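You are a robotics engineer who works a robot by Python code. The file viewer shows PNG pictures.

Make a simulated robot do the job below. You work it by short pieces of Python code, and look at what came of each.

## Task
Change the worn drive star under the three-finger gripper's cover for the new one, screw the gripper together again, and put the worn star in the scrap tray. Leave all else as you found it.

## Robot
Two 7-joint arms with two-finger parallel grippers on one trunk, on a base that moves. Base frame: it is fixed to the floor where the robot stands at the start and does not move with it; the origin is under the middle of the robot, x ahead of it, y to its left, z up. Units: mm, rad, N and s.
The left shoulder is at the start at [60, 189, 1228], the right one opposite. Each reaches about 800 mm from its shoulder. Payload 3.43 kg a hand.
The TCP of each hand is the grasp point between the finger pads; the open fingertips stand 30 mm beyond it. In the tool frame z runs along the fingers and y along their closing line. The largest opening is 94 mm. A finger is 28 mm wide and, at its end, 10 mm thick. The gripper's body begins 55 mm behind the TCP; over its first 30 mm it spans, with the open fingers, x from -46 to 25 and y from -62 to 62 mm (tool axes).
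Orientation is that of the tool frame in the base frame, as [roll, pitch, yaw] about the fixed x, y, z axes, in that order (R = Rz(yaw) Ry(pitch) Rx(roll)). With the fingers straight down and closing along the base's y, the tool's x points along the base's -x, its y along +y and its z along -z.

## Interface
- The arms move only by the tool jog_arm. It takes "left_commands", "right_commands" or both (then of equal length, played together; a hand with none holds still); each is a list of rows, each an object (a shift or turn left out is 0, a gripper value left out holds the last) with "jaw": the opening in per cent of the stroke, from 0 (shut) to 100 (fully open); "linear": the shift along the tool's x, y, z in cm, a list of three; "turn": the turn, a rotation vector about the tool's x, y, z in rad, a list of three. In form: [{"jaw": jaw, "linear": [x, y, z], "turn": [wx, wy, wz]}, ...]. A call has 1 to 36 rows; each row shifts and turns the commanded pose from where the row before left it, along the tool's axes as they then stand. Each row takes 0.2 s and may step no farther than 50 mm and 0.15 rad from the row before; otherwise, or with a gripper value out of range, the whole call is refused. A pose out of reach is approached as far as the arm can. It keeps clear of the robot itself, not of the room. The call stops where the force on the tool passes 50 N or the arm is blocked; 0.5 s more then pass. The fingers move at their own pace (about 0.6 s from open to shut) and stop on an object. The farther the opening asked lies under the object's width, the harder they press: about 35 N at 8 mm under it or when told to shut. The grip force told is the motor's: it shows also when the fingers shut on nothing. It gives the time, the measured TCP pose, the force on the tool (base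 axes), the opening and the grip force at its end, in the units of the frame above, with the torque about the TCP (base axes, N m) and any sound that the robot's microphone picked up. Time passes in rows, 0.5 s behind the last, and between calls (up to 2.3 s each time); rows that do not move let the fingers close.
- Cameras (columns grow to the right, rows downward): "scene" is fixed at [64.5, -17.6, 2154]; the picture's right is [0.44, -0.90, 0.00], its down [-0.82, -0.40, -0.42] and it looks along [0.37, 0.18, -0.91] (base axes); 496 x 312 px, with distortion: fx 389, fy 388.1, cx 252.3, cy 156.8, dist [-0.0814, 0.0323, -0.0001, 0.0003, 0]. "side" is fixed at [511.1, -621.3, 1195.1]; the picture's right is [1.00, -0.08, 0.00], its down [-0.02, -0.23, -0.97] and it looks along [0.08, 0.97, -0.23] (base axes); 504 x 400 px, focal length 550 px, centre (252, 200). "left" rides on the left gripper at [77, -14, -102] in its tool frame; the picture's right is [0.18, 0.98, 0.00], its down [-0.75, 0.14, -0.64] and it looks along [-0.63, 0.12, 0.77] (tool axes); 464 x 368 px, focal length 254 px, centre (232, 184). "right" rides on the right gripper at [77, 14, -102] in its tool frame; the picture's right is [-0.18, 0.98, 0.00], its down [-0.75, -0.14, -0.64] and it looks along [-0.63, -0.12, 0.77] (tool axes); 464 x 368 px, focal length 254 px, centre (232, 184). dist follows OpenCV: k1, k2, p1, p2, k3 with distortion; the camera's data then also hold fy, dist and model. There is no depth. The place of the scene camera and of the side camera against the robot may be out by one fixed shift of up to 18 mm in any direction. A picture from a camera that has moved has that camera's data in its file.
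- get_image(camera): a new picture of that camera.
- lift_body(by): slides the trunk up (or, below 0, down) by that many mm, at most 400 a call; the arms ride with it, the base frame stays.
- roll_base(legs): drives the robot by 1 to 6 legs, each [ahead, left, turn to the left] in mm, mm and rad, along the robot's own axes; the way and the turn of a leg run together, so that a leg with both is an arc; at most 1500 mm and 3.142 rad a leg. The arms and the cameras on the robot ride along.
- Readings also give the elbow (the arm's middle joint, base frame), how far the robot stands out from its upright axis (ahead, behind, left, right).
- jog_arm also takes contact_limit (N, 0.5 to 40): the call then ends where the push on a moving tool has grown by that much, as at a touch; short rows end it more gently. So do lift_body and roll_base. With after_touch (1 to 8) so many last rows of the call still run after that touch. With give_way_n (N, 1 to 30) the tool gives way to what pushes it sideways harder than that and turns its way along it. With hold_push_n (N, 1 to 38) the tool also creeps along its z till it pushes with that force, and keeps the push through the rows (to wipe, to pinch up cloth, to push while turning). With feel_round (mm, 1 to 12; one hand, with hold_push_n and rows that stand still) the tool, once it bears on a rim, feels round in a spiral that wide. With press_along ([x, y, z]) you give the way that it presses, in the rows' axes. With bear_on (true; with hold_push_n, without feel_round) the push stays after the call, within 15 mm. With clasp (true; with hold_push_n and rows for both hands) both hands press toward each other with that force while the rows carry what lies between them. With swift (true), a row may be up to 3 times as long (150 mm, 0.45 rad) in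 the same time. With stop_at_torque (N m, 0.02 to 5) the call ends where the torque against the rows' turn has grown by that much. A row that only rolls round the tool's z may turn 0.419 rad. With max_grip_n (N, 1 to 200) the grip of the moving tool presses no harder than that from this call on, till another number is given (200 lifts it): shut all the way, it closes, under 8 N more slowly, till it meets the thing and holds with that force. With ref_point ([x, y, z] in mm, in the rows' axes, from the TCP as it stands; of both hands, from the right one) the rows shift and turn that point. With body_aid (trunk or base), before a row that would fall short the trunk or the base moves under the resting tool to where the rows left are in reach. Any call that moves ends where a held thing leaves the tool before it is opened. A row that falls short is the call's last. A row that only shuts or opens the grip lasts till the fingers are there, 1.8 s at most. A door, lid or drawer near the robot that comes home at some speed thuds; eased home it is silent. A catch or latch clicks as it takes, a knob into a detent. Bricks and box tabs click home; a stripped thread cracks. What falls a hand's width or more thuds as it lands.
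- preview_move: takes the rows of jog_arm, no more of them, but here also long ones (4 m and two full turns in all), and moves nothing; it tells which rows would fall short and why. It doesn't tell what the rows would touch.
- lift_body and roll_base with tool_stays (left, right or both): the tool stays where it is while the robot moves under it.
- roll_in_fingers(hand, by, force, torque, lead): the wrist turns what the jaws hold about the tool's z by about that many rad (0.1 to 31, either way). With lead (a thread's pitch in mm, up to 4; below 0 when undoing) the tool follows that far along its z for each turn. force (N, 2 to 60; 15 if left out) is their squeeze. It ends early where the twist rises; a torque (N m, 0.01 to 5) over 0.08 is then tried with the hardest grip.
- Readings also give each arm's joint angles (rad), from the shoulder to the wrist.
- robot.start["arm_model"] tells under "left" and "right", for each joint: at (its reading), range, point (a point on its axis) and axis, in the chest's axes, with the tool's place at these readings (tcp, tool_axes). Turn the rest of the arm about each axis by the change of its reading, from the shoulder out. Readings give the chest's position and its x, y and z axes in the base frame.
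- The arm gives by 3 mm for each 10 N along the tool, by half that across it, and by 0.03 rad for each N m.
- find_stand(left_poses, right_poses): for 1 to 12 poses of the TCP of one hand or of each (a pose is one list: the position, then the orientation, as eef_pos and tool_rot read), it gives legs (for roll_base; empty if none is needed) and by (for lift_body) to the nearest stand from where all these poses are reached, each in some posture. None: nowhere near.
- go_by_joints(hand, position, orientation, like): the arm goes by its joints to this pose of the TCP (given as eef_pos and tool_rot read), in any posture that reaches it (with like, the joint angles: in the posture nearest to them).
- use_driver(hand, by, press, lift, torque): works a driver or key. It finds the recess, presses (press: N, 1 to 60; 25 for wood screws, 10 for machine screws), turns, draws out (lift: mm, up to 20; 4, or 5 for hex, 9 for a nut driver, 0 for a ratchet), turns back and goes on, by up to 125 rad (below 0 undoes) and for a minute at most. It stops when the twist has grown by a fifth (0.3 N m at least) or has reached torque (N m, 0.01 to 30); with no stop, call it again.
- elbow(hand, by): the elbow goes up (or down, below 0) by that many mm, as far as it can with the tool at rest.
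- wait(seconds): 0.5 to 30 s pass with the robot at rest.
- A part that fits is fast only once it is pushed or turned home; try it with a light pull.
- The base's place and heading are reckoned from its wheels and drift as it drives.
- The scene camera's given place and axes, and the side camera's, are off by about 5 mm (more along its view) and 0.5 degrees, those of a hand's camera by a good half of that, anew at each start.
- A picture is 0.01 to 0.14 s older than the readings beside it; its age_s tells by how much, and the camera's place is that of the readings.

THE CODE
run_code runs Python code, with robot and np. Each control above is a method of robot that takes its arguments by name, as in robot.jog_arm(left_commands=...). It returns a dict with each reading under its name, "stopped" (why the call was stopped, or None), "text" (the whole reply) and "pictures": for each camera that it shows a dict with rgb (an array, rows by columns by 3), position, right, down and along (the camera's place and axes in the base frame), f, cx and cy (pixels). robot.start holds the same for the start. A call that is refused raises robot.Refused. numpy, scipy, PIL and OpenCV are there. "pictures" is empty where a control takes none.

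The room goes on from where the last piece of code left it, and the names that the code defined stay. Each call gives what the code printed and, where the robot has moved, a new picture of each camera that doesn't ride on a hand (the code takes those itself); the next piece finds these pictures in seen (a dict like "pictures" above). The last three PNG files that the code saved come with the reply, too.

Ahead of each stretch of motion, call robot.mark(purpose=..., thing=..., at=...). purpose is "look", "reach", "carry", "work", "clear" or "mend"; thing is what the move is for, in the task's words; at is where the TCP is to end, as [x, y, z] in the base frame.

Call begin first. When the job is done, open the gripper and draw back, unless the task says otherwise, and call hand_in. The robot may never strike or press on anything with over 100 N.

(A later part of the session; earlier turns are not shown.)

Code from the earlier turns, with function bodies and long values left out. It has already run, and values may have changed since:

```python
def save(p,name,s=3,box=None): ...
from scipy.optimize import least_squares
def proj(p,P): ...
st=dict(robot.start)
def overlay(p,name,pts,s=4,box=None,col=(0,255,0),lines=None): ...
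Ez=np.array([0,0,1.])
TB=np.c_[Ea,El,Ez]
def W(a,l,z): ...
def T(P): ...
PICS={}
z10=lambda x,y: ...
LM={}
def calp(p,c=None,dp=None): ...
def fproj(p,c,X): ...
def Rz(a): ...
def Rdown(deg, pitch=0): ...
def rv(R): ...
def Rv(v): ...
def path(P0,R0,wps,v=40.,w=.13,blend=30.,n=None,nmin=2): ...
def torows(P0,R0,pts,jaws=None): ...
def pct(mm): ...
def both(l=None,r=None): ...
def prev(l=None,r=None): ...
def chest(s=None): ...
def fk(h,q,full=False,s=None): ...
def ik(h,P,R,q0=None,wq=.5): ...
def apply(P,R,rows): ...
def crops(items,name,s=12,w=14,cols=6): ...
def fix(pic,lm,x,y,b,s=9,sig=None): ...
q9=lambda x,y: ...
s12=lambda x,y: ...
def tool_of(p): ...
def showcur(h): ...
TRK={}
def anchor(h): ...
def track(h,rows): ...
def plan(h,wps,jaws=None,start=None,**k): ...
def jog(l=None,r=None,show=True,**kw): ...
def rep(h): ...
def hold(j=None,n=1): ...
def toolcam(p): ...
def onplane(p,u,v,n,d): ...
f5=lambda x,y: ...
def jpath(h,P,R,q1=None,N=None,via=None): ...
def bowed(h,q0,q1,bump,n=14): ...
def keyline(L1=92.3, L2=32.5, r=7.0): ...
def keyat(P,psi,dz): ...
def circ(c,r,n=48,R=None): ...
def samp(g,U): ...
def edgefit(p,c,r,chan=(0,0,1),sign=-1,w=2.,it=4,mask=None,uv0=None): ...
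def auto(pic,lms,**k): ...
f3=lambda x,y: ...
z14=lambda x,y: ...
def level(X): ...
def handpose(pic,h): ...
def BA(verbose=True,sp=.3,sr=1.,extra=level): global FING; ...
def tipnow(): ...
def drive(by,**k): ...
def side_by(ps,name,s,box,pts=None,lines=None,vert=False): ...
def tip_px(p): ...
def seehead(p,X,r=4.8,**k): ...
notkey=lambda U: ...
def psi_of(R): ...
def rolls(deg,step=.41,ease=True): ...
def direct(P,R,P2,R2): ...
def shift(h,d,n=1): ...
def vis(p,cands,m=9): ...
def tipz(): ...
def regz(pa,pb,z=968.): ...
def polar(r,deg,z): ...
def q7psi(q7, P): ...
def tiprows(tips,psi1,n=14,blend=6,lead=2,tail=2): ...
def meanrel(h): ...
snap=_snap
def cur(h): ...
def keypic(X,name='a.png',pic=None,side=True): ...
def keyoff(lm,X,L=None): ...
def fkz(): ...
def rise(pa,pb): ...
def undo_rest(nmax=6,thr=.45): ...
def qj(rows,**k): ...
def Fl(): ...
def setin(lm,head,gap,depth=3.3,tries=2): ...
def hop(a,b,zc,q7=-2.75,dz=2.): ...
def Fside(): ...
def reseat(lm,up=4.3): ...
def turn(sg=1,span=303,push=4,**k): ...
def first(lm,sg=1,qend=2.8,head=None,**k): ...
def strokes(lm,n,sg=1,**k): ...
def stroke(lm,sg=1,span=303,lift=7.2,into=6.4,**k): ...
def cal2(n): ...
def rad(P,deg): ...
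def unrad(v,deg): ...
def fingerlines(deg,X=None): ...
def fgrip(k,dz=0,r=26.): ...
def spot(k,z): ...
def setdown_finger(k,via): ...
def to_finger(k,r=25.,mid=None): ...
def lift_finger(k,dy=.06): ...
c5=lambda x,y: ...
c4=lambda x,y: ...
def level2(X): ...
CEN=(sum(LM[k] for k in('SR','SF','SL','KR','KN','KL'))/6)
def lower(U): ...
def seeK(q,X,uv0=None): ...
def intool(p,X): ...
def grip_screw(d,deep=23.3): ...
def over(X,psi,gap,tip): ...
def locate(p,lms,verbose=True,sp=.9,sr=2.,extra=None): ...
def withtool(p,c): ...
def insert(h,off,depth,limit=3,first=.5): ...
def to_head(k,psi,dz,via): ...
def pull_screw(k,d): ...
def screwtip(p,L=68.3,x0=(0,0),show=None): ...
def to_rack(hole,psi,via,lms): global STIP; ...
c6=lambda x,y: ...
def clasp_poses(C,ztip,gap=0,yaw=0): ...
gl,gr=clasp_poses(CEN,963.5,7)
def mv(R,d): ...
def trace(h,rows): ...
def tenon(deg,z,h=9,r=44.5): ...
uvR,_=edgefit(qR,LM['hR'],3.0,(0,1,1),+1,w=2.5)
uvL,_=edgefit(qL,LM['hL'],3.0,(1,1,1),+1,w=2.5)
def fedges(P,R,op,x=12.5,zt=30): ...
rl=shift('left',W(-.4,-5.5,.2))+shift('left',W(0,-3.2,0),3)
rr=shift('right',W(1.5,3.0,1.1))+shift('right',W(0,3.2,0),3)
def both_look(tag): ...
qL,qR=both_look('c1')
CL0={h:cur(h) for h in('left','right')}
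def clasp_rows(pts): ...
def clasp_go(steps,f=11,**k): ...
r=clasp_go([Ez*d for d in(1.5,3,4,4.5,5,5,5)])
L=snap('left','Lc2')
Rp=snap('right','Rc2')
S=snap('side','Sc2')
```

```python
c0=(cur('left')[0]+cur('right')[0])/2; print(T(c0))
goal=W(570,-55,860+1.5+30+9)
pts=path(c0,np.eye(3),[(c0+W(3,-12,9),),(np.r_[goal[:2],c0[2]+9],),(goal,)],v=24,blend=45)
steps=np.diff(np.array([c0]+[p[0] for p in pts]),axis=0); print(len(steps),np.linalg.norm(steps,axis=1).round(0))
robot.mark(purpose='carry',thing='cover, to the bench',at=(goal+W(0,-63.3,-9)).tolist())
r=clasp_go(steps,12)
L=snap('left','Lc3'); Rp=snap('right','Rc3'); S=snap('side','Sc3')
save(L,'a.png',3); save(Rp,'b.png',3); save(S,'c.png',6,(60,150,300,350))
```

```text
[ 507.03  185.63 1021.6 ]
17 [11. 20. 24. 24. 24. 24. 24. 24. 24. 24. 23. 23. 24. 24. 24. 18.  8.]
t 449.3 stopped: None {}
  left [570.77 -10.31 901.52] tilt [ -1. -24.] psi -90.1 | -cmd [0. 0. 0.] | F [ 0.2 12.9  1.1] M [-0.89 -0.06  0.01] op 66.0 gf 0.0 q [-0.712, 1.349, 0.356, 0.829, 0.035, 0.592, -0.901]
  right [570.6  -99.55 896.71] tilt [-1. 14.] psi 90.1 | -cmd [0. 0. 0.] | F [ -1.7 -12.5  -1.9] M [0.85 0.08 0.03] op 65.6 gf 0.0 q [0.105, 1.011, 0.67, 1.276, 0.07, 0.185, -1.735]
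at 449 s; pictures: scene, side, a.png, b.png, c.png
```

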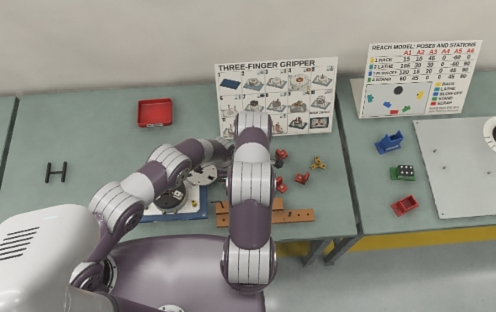

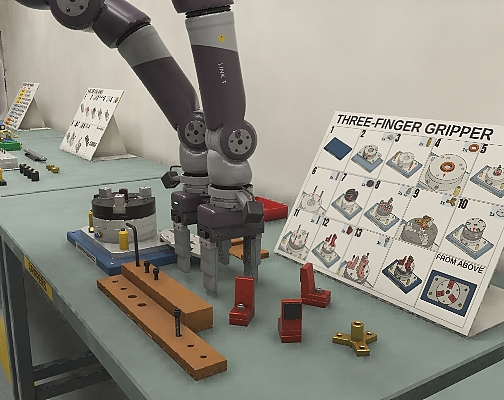

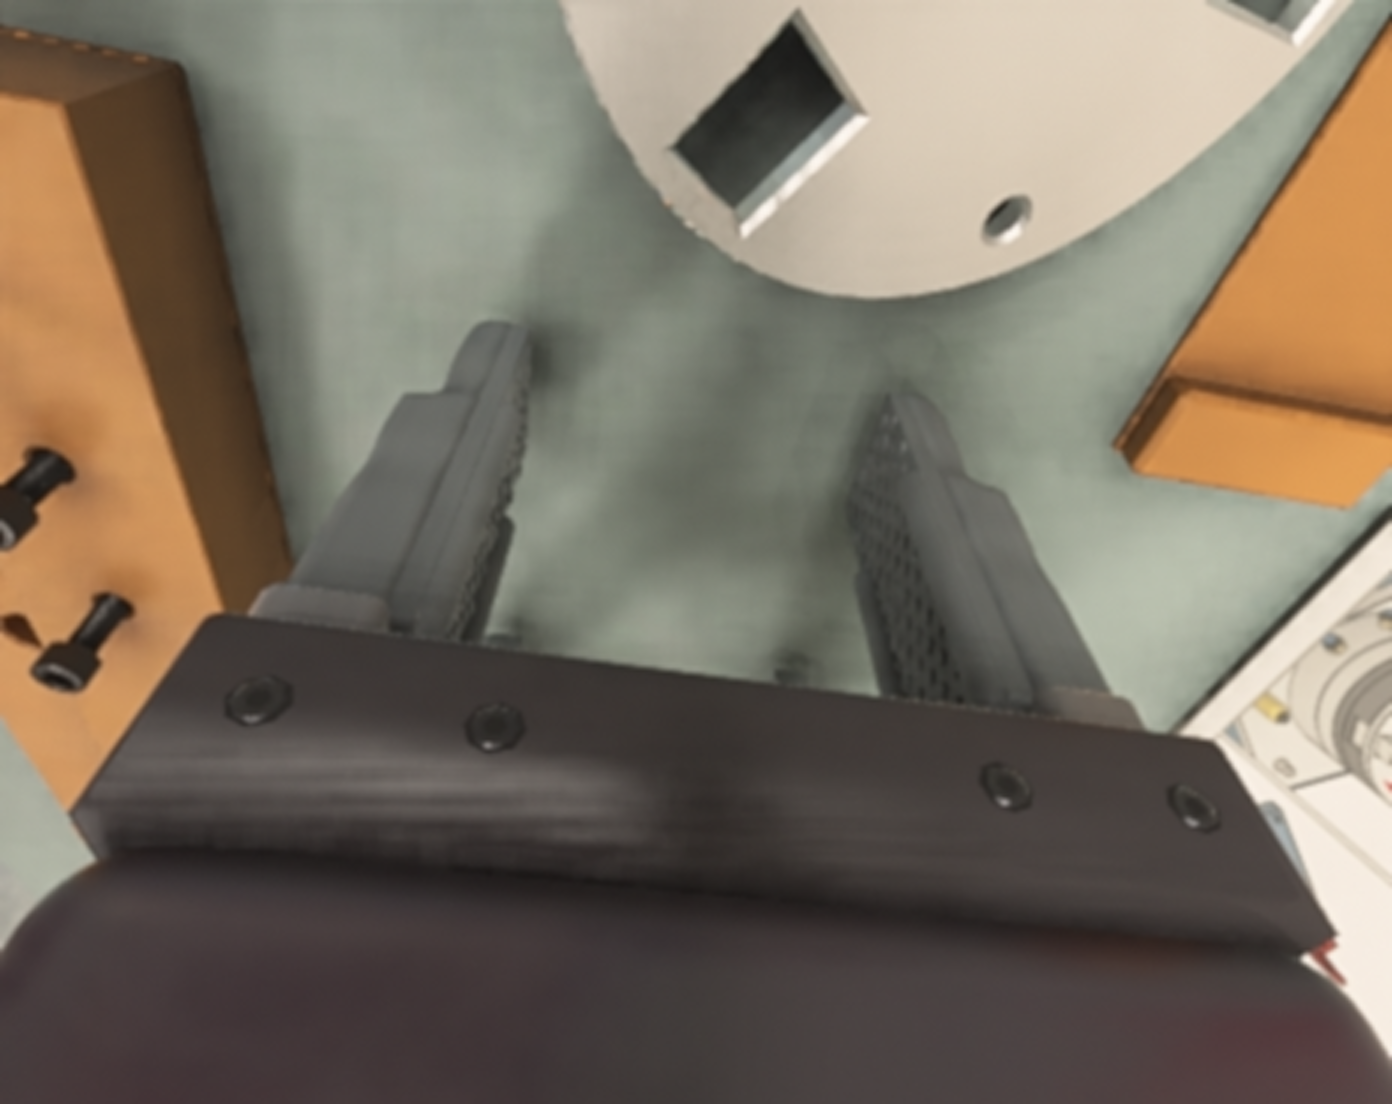

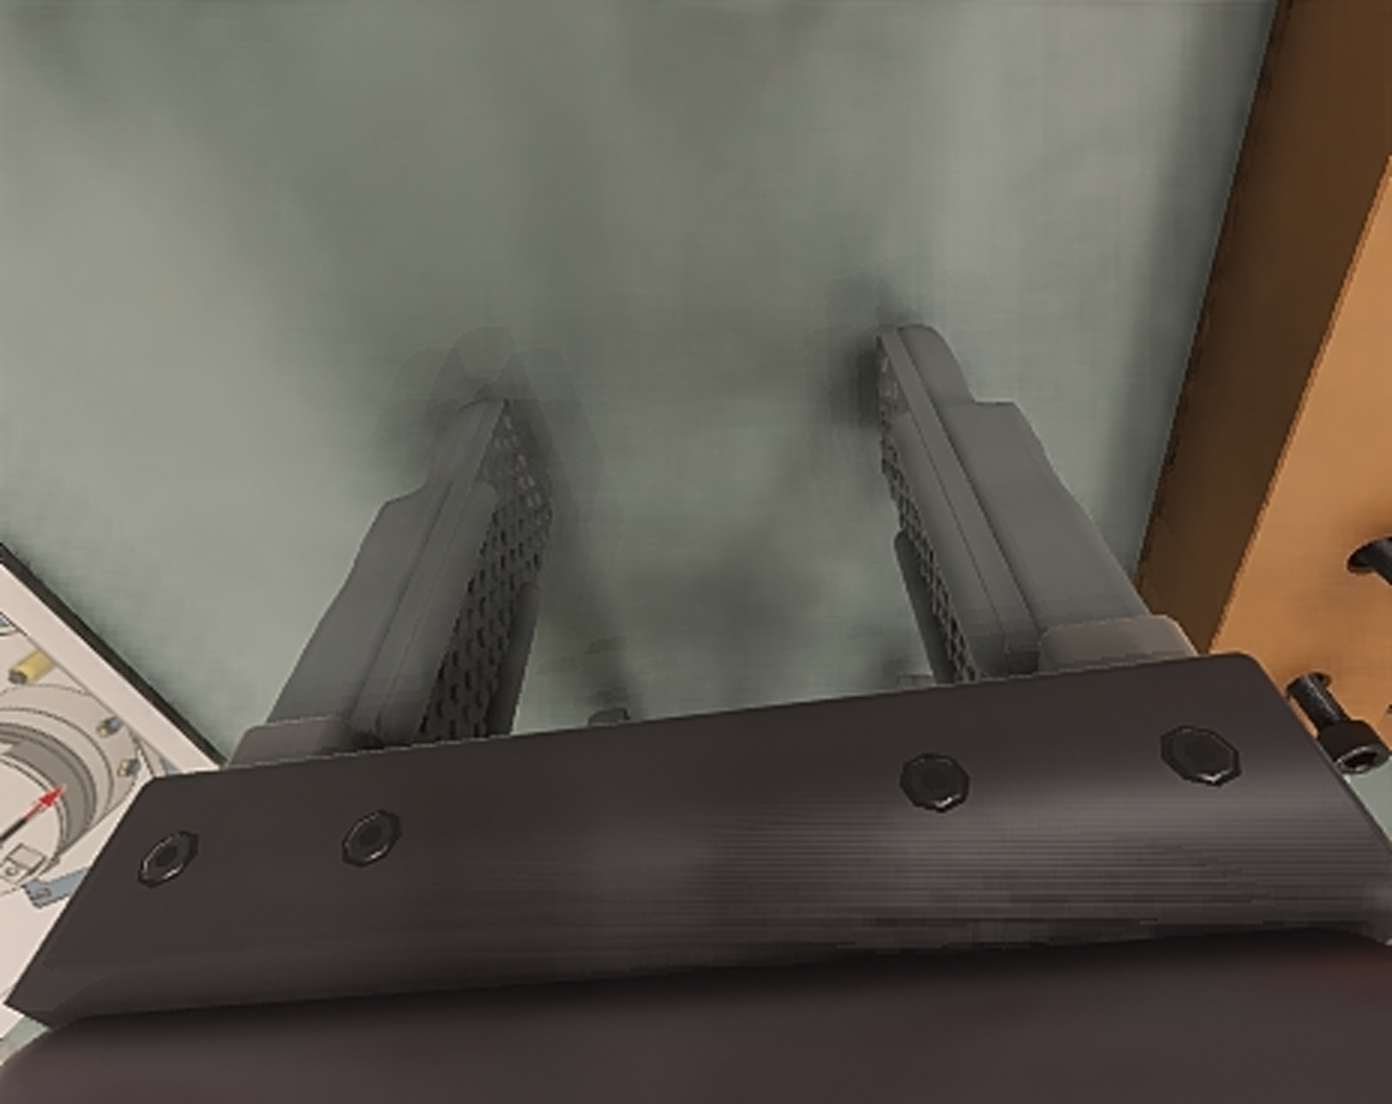

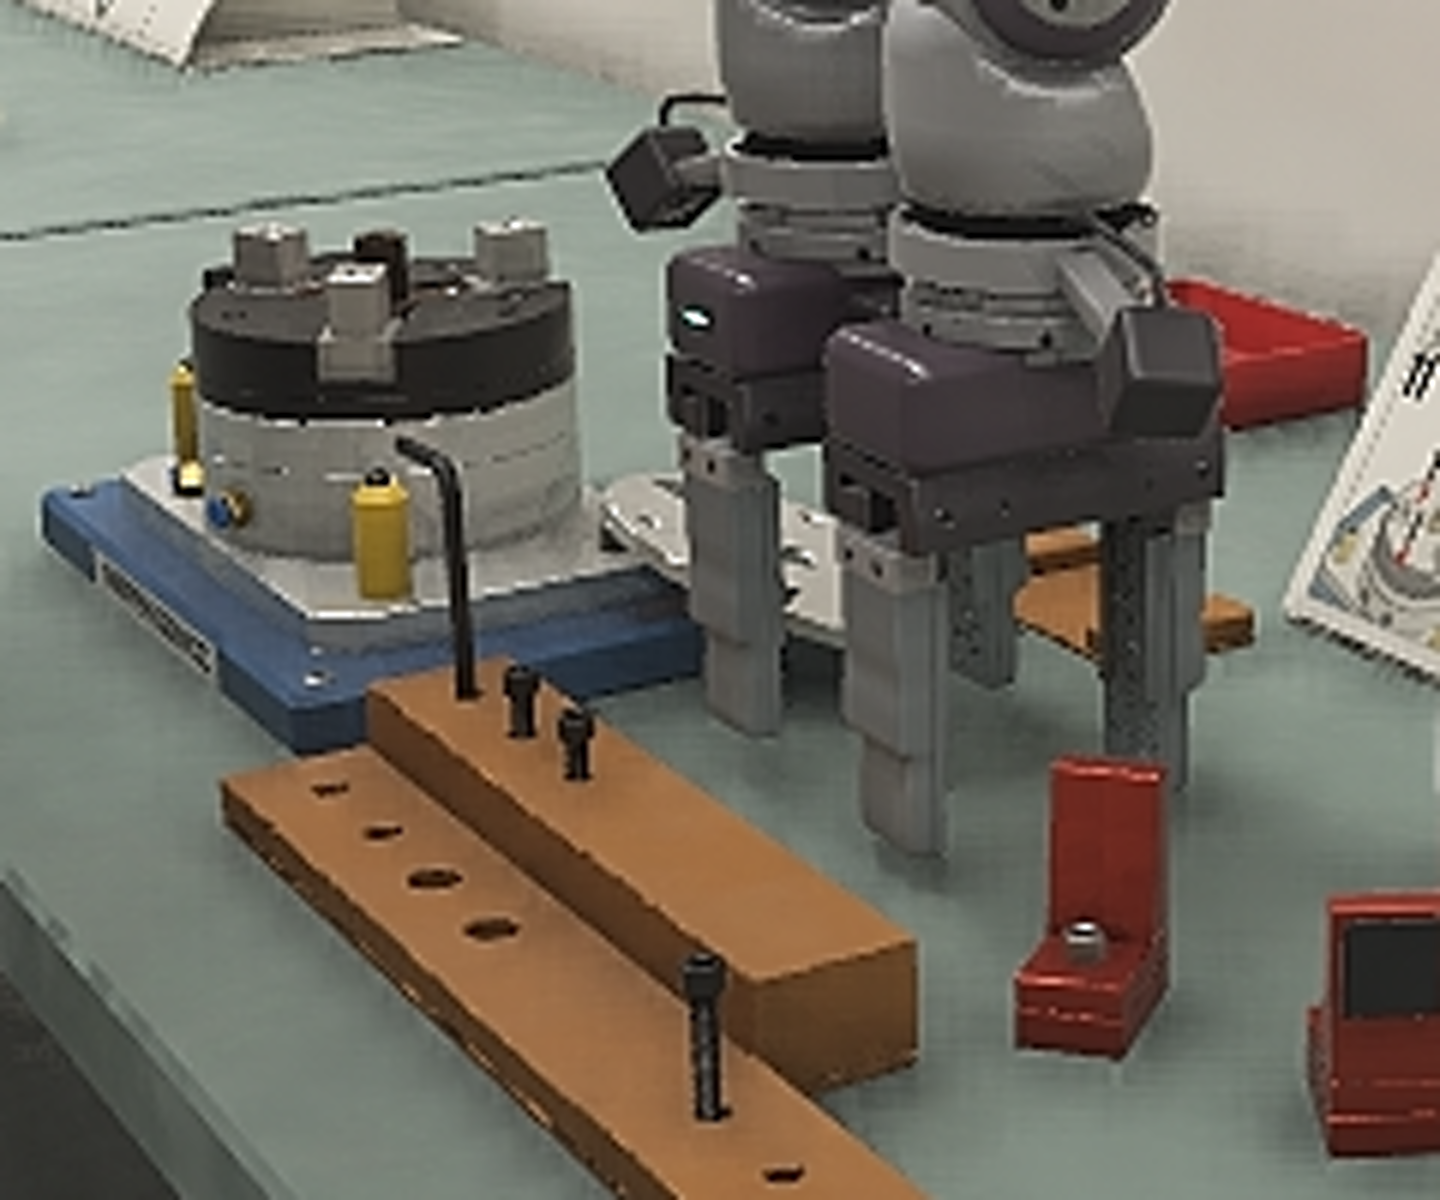

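```python
print(r['text'][600:])
C=snap('scene','Cc3'); save(C,'a.png',9,(120,120,270,240))
save(PICS['Sc3'],'b.png',14,(130,200,240,290))
print(COV if 'COV' in globals() else None)
```

```text
2, 1361.7]
left joints allow a turn about the tool's z of: [2.094, -2.443]
right joints allow a turn about the tool's z of: [2.443, -1.396]
trunk travel left (down, up): [-903.0, 87.0]
robot x, y, heading: [55.7, 174.8, 0.526]
stands out: [489.0, 254.0, 280.0, 332.0]
chest position: [60.7, 173.6, 1330.8]
chest axes: [[0.8652, 0.5014, -0.0023], [-0.5014, 0.8652, 0.0012], [0.0026, 0.0001, 1.0]]
None
at 449 s; pictures: a.png, b.png
```

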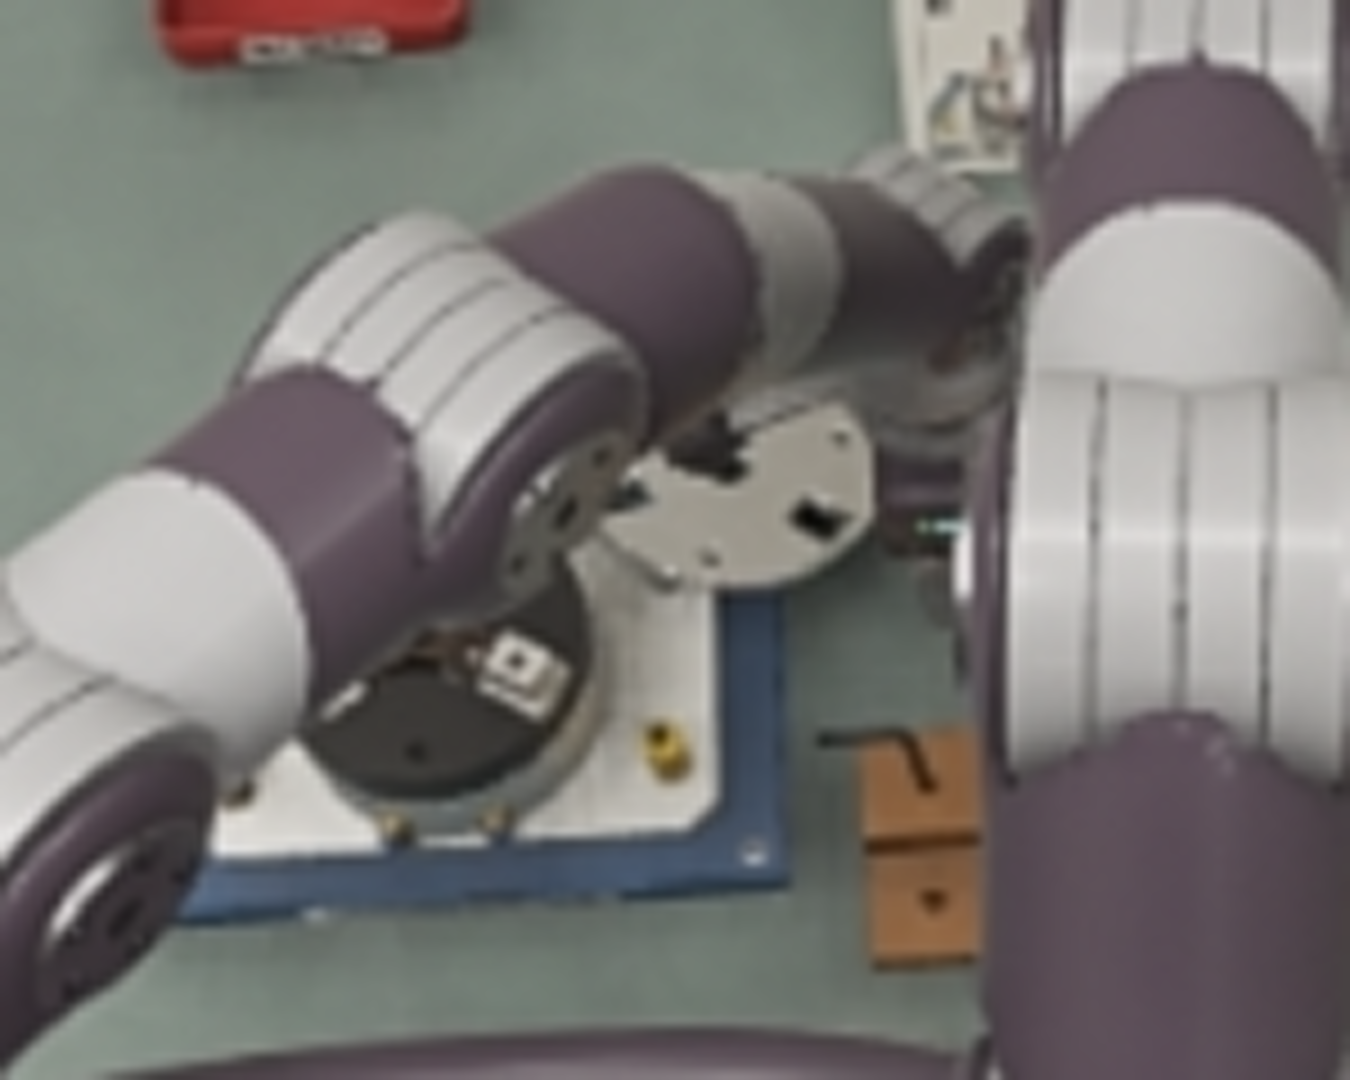

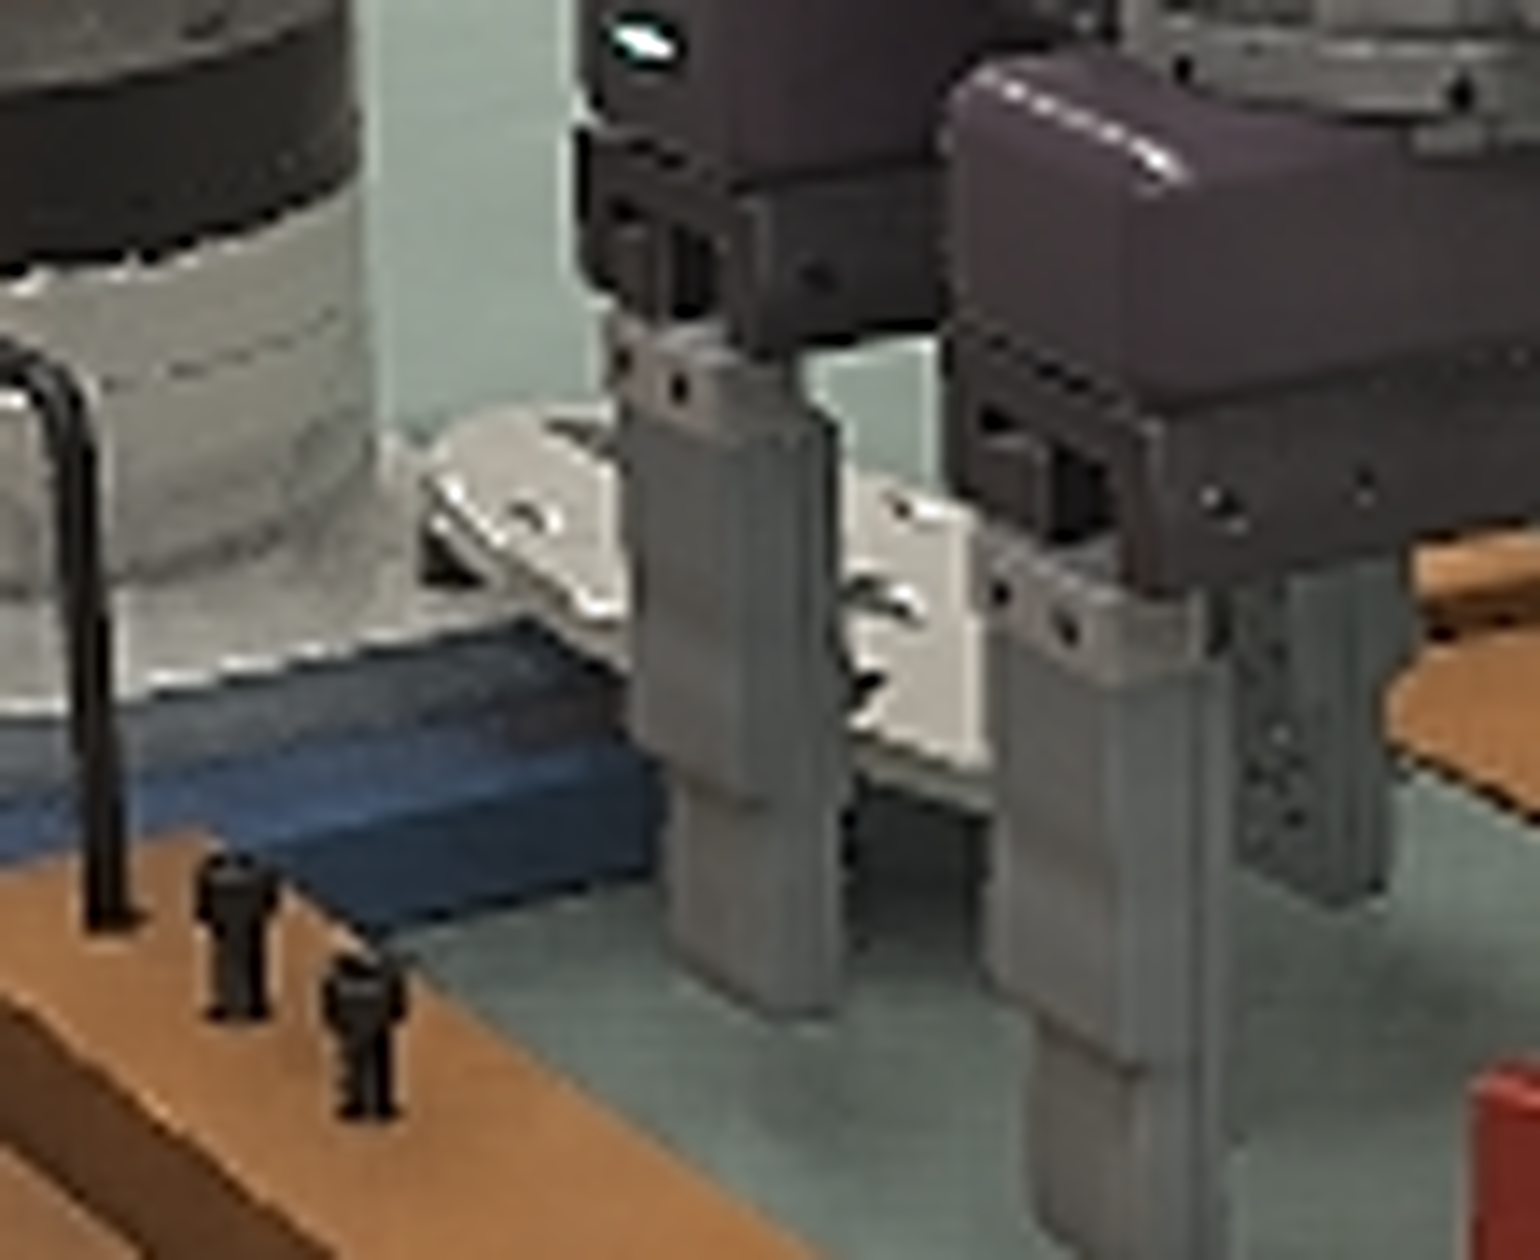

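```python
def cover_model(r0=34.6,r1=54.8,hw=9.1,rh=48.9,rs=3.9,rc=8.5,R=60):
    ln=[]
    for d in(0,120,240):
        c,s=np.cos(np.radians(d)),np.sin(np.radians(d)); M=np.array([[c,-s,0],[s,c,0],[0,0,1]])
        ln.append(np.array([[r0,-hw,0],[r1,-hw,0],[r1,hw,0],[r0,hw,0],[r0,-hw,0]])@M.T)
        ln.append(circ(np.array([-rh,0,0])@M.T,rs))
    ln.append(circ(np.zeros(3),rc)); ln.append(circ(np.zeros(3),R,120)); return ln
def cpose(x): return W(*x[:3]),TB@Rv(np.array([x[3],x[4],0]))@Rz(x[5])
def cov_lines(x,**k):
    P,R=cpose(x); return [P+l@R.T for l in cover_model(**k)]
qL=calp(PICS['Lc3']); qC=calp(PICS['Cc3']); qS=calp(PICS['Sc3'])
def mp(r,t,d): 
    c,s=np.cos(np.radians(d)),np.sin(np.radians(d)); return np.array([c*r-s*t,s*r+c*t,0])
obsL=[((797,10),mp(34.6,-9.1,240)),((868,117),mp(34.6,9.1,240)),((742,236),mp(54.8,9.1,240)),((668,148),mp(54.8,-9.1,240)),((1008,218),mp(48.9,0,300)),((1297,44),mp(54.8,-9.1,0))]
obsC=[((820,517),mp(44.7,0,240)),((841,438),mp(48.9,0,300)),((710,557),mp(48.9,0,180)),((628,495),mp(44.7,0,120))]
rimL=np.array([(565,20),(600,100),(665,200),(750,268),(870,297),(1000,277),(1130,212),(1250,120),(1350,15)])/3
def f(x):
    P,R=cpose(x); o=[]
    for uv,m in obsL: o+=list((proj(qL,P+R@m)[0]-np.array(uv)/3)/1.)
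    for uv,m in obsC: o+=list((proj(qC,P+R@m)[0]-(np.array(uv)/9+120))/.6)
    for uv in rimL:
        X=onplane(qL,*uv,P,R[:,2]); o.append((np.linalg.norm(X-P)-60)/.5)
    return np.array(o)
s=least_squares(f,[590,80,890,0.2,0.2,0]); XC=s.x; print(XC.round(2),np.degrees(XC[3:]).round(1),f(XC).round(1))
overlay(qL,'a.png',None,4,(150,0,464,150),lines=cov_lines(XC))
overlay(qC,'b.png',None,12,(160,140,240,210),lines=cov_lines(XC))
overlay(qS,'c.png',None,12,(130,200,260,290),lines=cov_lines(XC))
```

```text
[-12.35 -22.22  21.37 -21.14  -3.65  21.38] [-1211.2  -209.   1225.2] [-220.   -50.4 -241.2  -79.1 -191.3 -116.6 -168.9  -94.1 -287.4 -101.8 -399.2  -45.    52.9  268.5   61.   291.1   60.9  267.4   76.9  295.7  905.7  943.3
 1103.4 1339.1 1581.4 1749.8 1854.  1915.9 1947.5]
at 449 s; pictures: a.png, b.png, c.png
```

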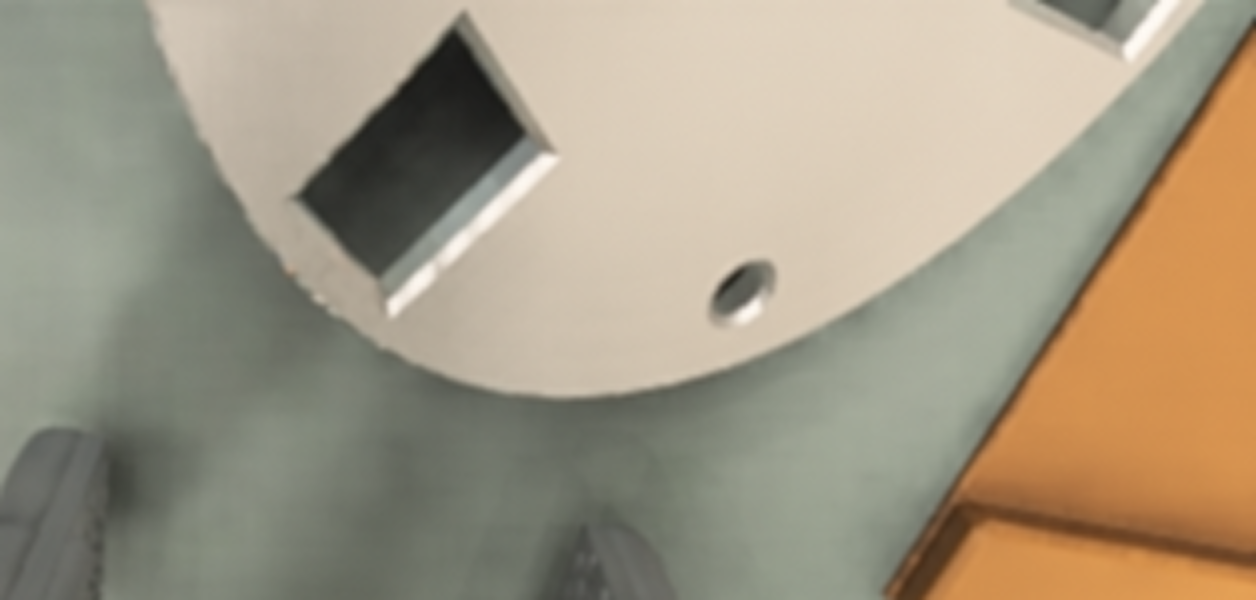

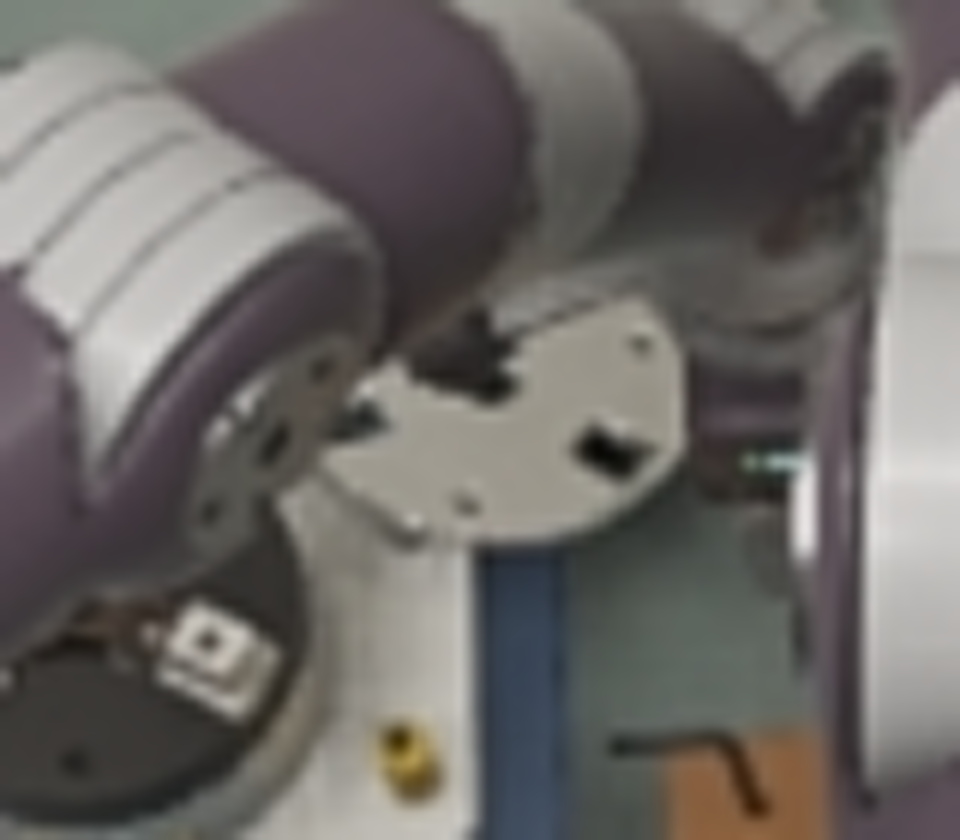

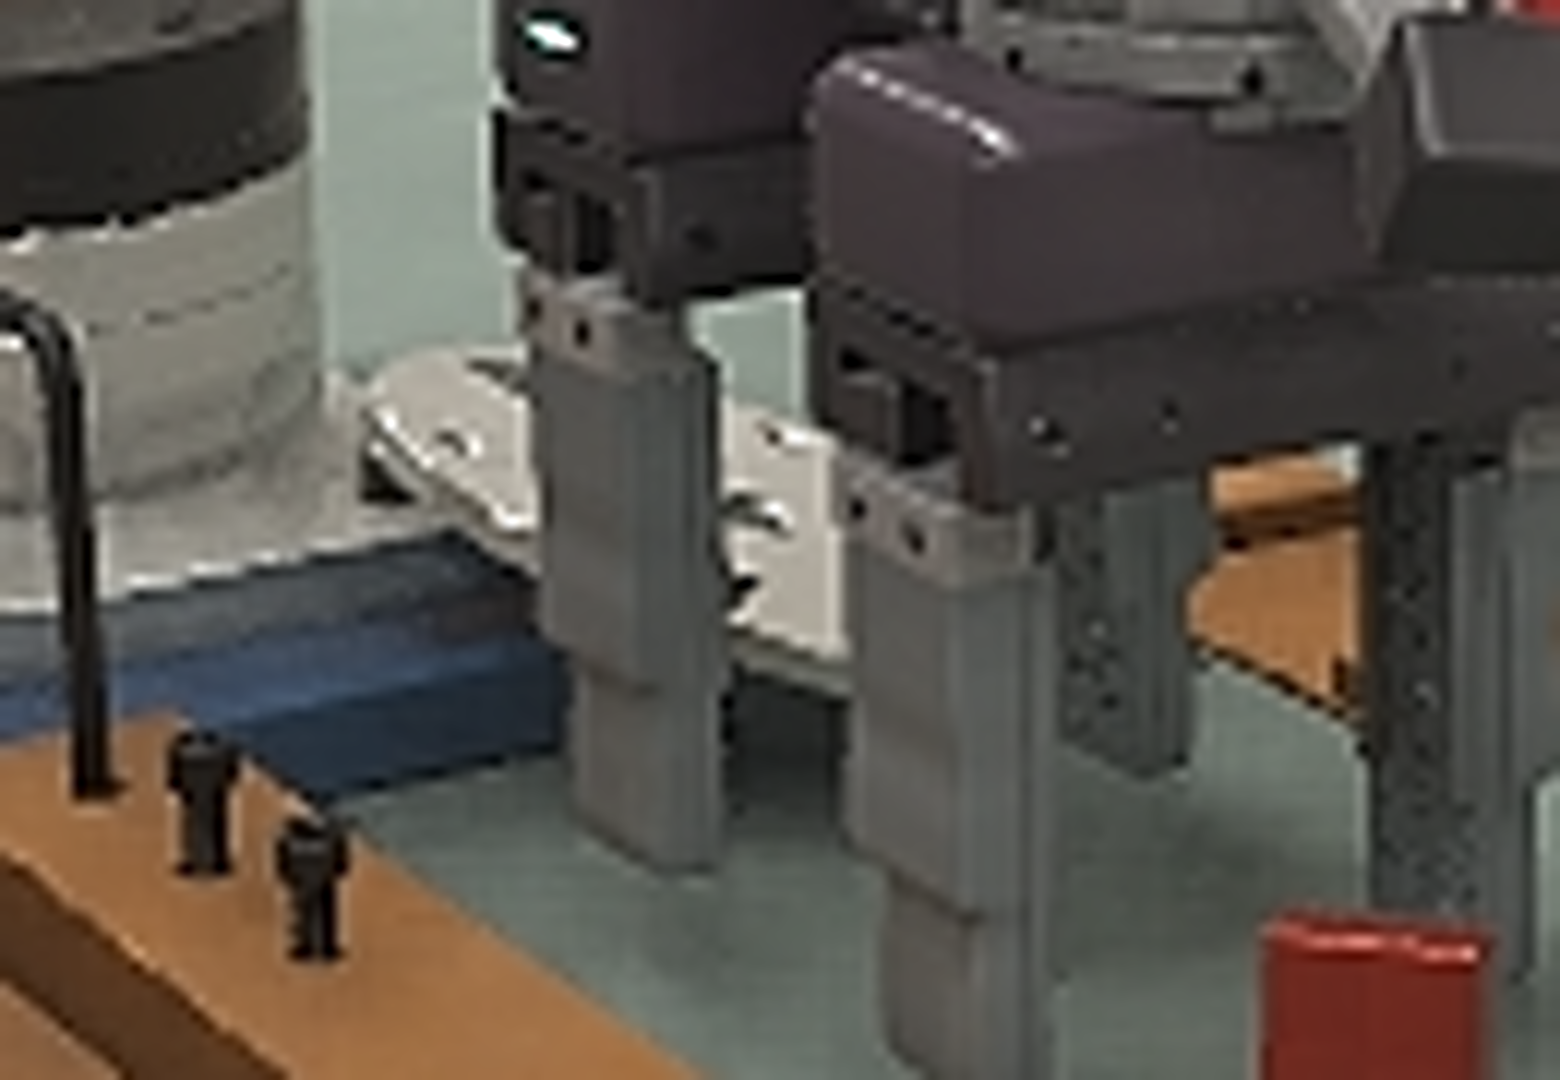

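```python
def f(x):
    P,R=cpose(x); o=[]
    for uv,m in obsL: o+=list((proj(qL,P+R@m)[0]-np.array(uv)/3)/1.)
    for uv,m in obsC: o+=list((proj(qC,P+R@m)[0]-(np.array(uv)/9+120))/.6)
    for uv in rimL:
        X=onplane(qL,*uv,R[:,2],R[:,2]@P); o.append((np.linalg.norm(X-P)-60)/.5)
    return np.array(o)
s=least_squares(f,[590,80,890,0.2,0.2,0],loss='soft_l1'); XC=s.x; print(XC.round(2),np.degrees(XC[3:]).round(1),f(XC).round(1))
overlay(qL,'a.png',None,4,(150,0,464,150),lines=cov_lines(XC))
overlay(qC,'b.png',None,12,(160,140,240,210),lines=cov_lines(XC))
overlay(qS,'c.png',None,12,(130,200,260,290),lines=cov_lines(XC))
```

```text
[595.61  81.16 887.11   0.17   0.34  -0.14] [ 9.8 19.7 -7.8] [-0.9  0.6 -1.1  2.   2.1 -1.5 -0.1 -1.1  0.5  0.8  0.7  0.2 -1.1  0.2 -0.8 -0.8 -0.7 -0.3 -2.  -0.6  0.9  0.1 -0.1 -0.2 -0.9 -0.   0.3  1.1 -0.1]
at 449 s; pictures: a.png, b.png, c.png
```

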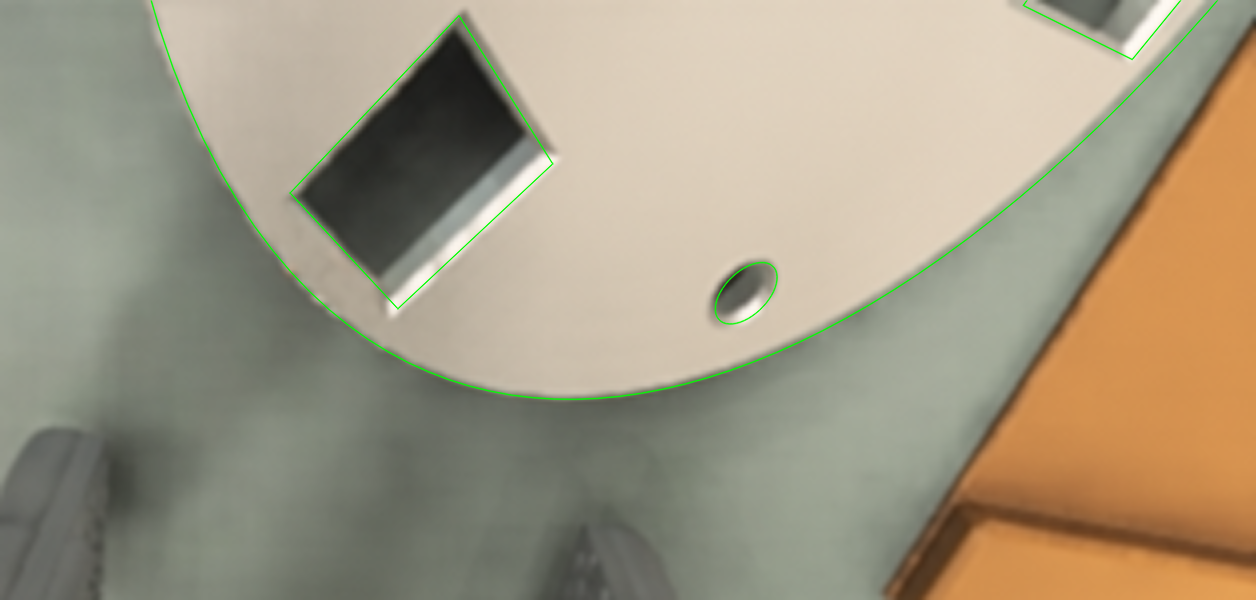

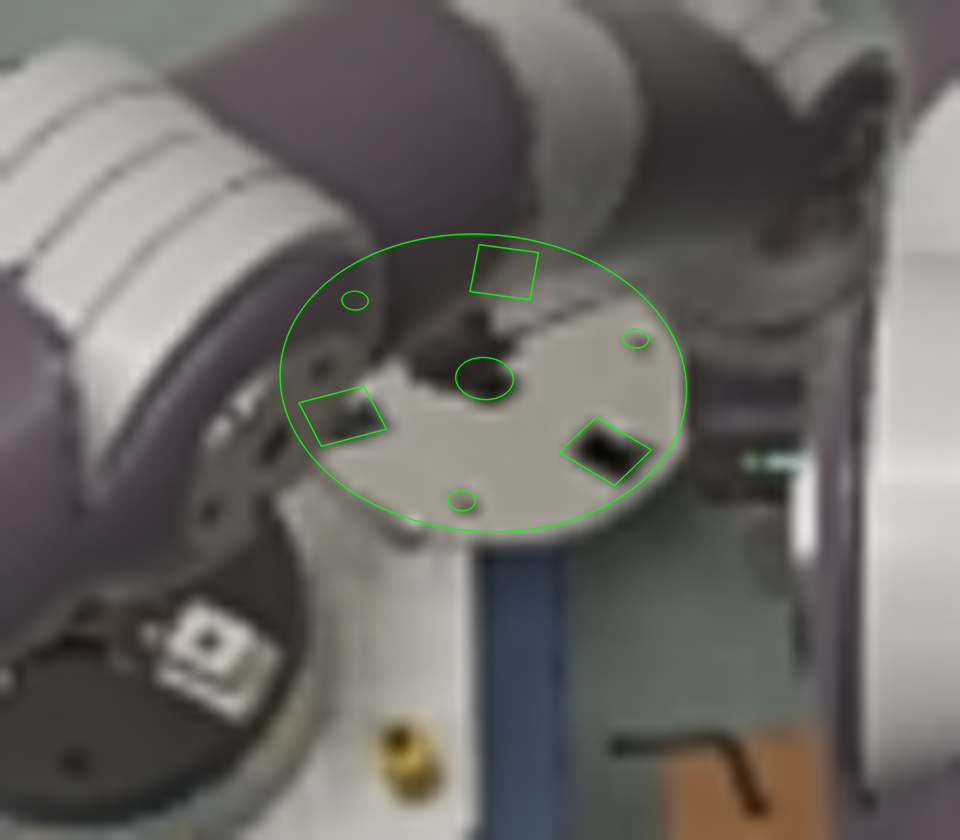

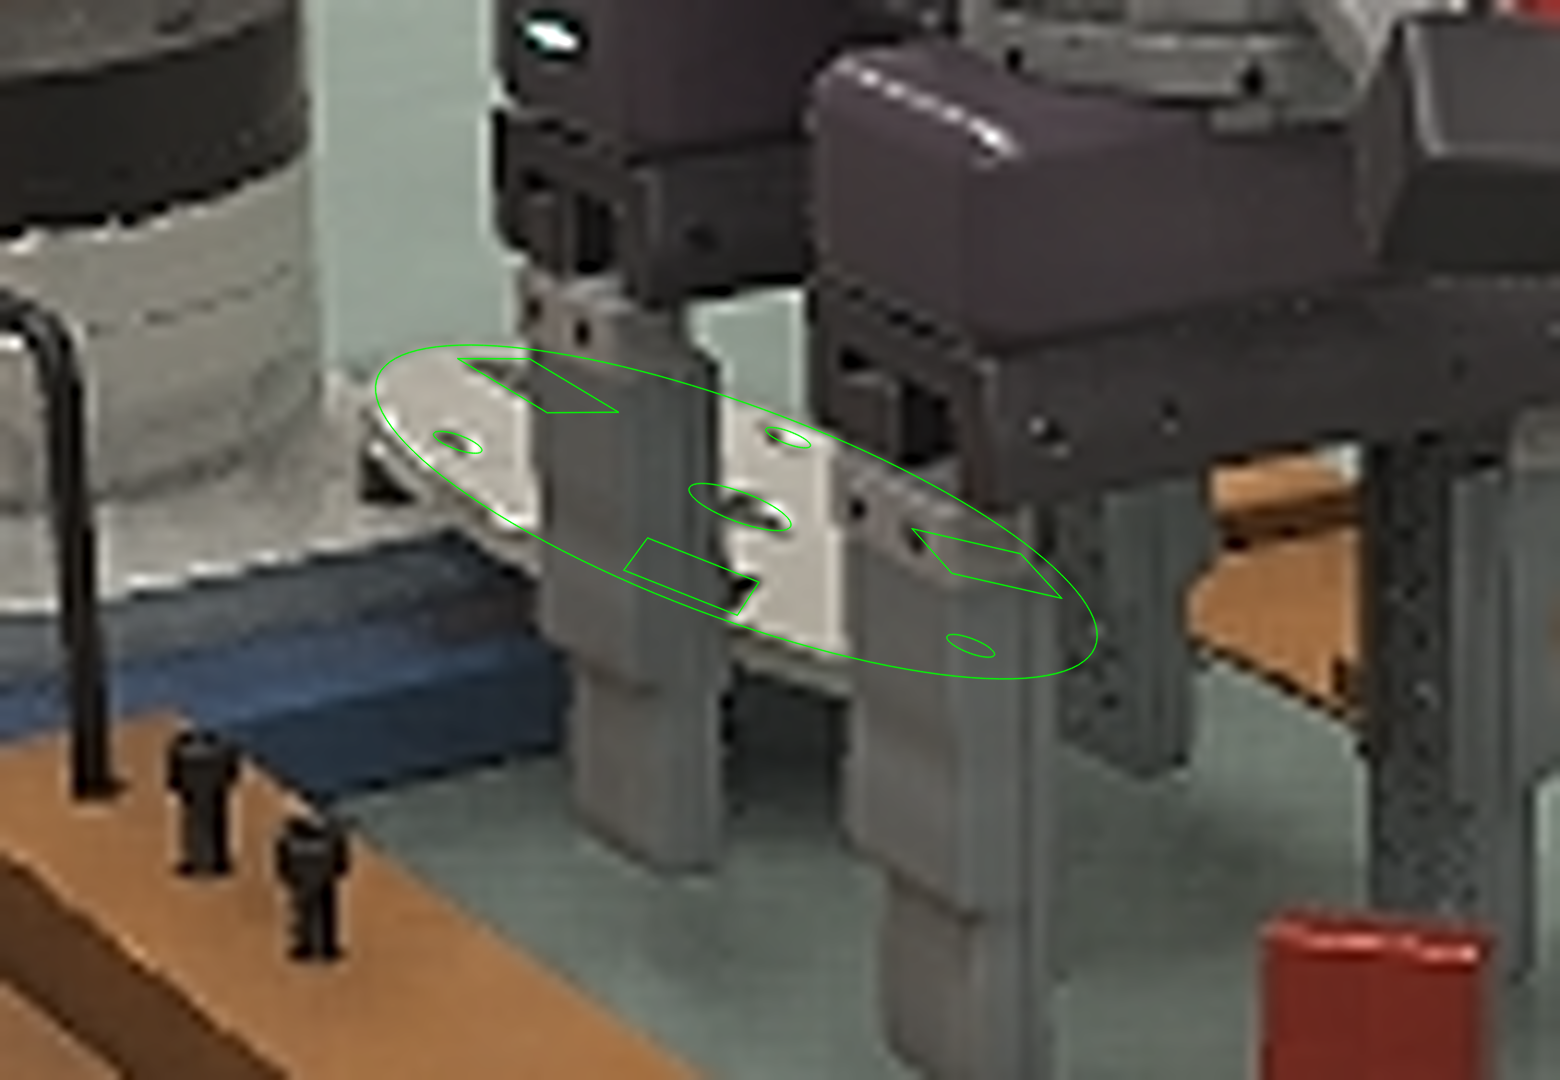

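```python
a=PICS['Sx']['rgb']; b=PICS['Sc3']['rgb']
save(np.hstack([a[200:400,60:400],b[200:400,60:400]]),'a.png',2.3)
q=calp(PICS['BL']); u,v=proj(q,LM['star'])[0].astype(int); print(u,v,T(LM['star']))
box=(max(0,u-70),max(0,v-85),min(464,u+70),v+55); print(box)
overlay(q,'b.png',[LM['star']],8,box)
q=calp(PICS['Sc3']); u,v=proj(q,LM['star'])[0].astype(int); box2=(u-35,v-10,u+30,v+45); print(box2)
overlay(q,'c.png',[LM['star']],16,box2)
```

```text
91 136 [ 607.68 -344.72  888.23]
(np.int64(21), np.int64(51), np.int64(161), np.int64(191))
(np.int64(322), np.int64(313), np.int64(387), np.int64(368))
at 449 s; pictures: a.png, b.png, c.png
```

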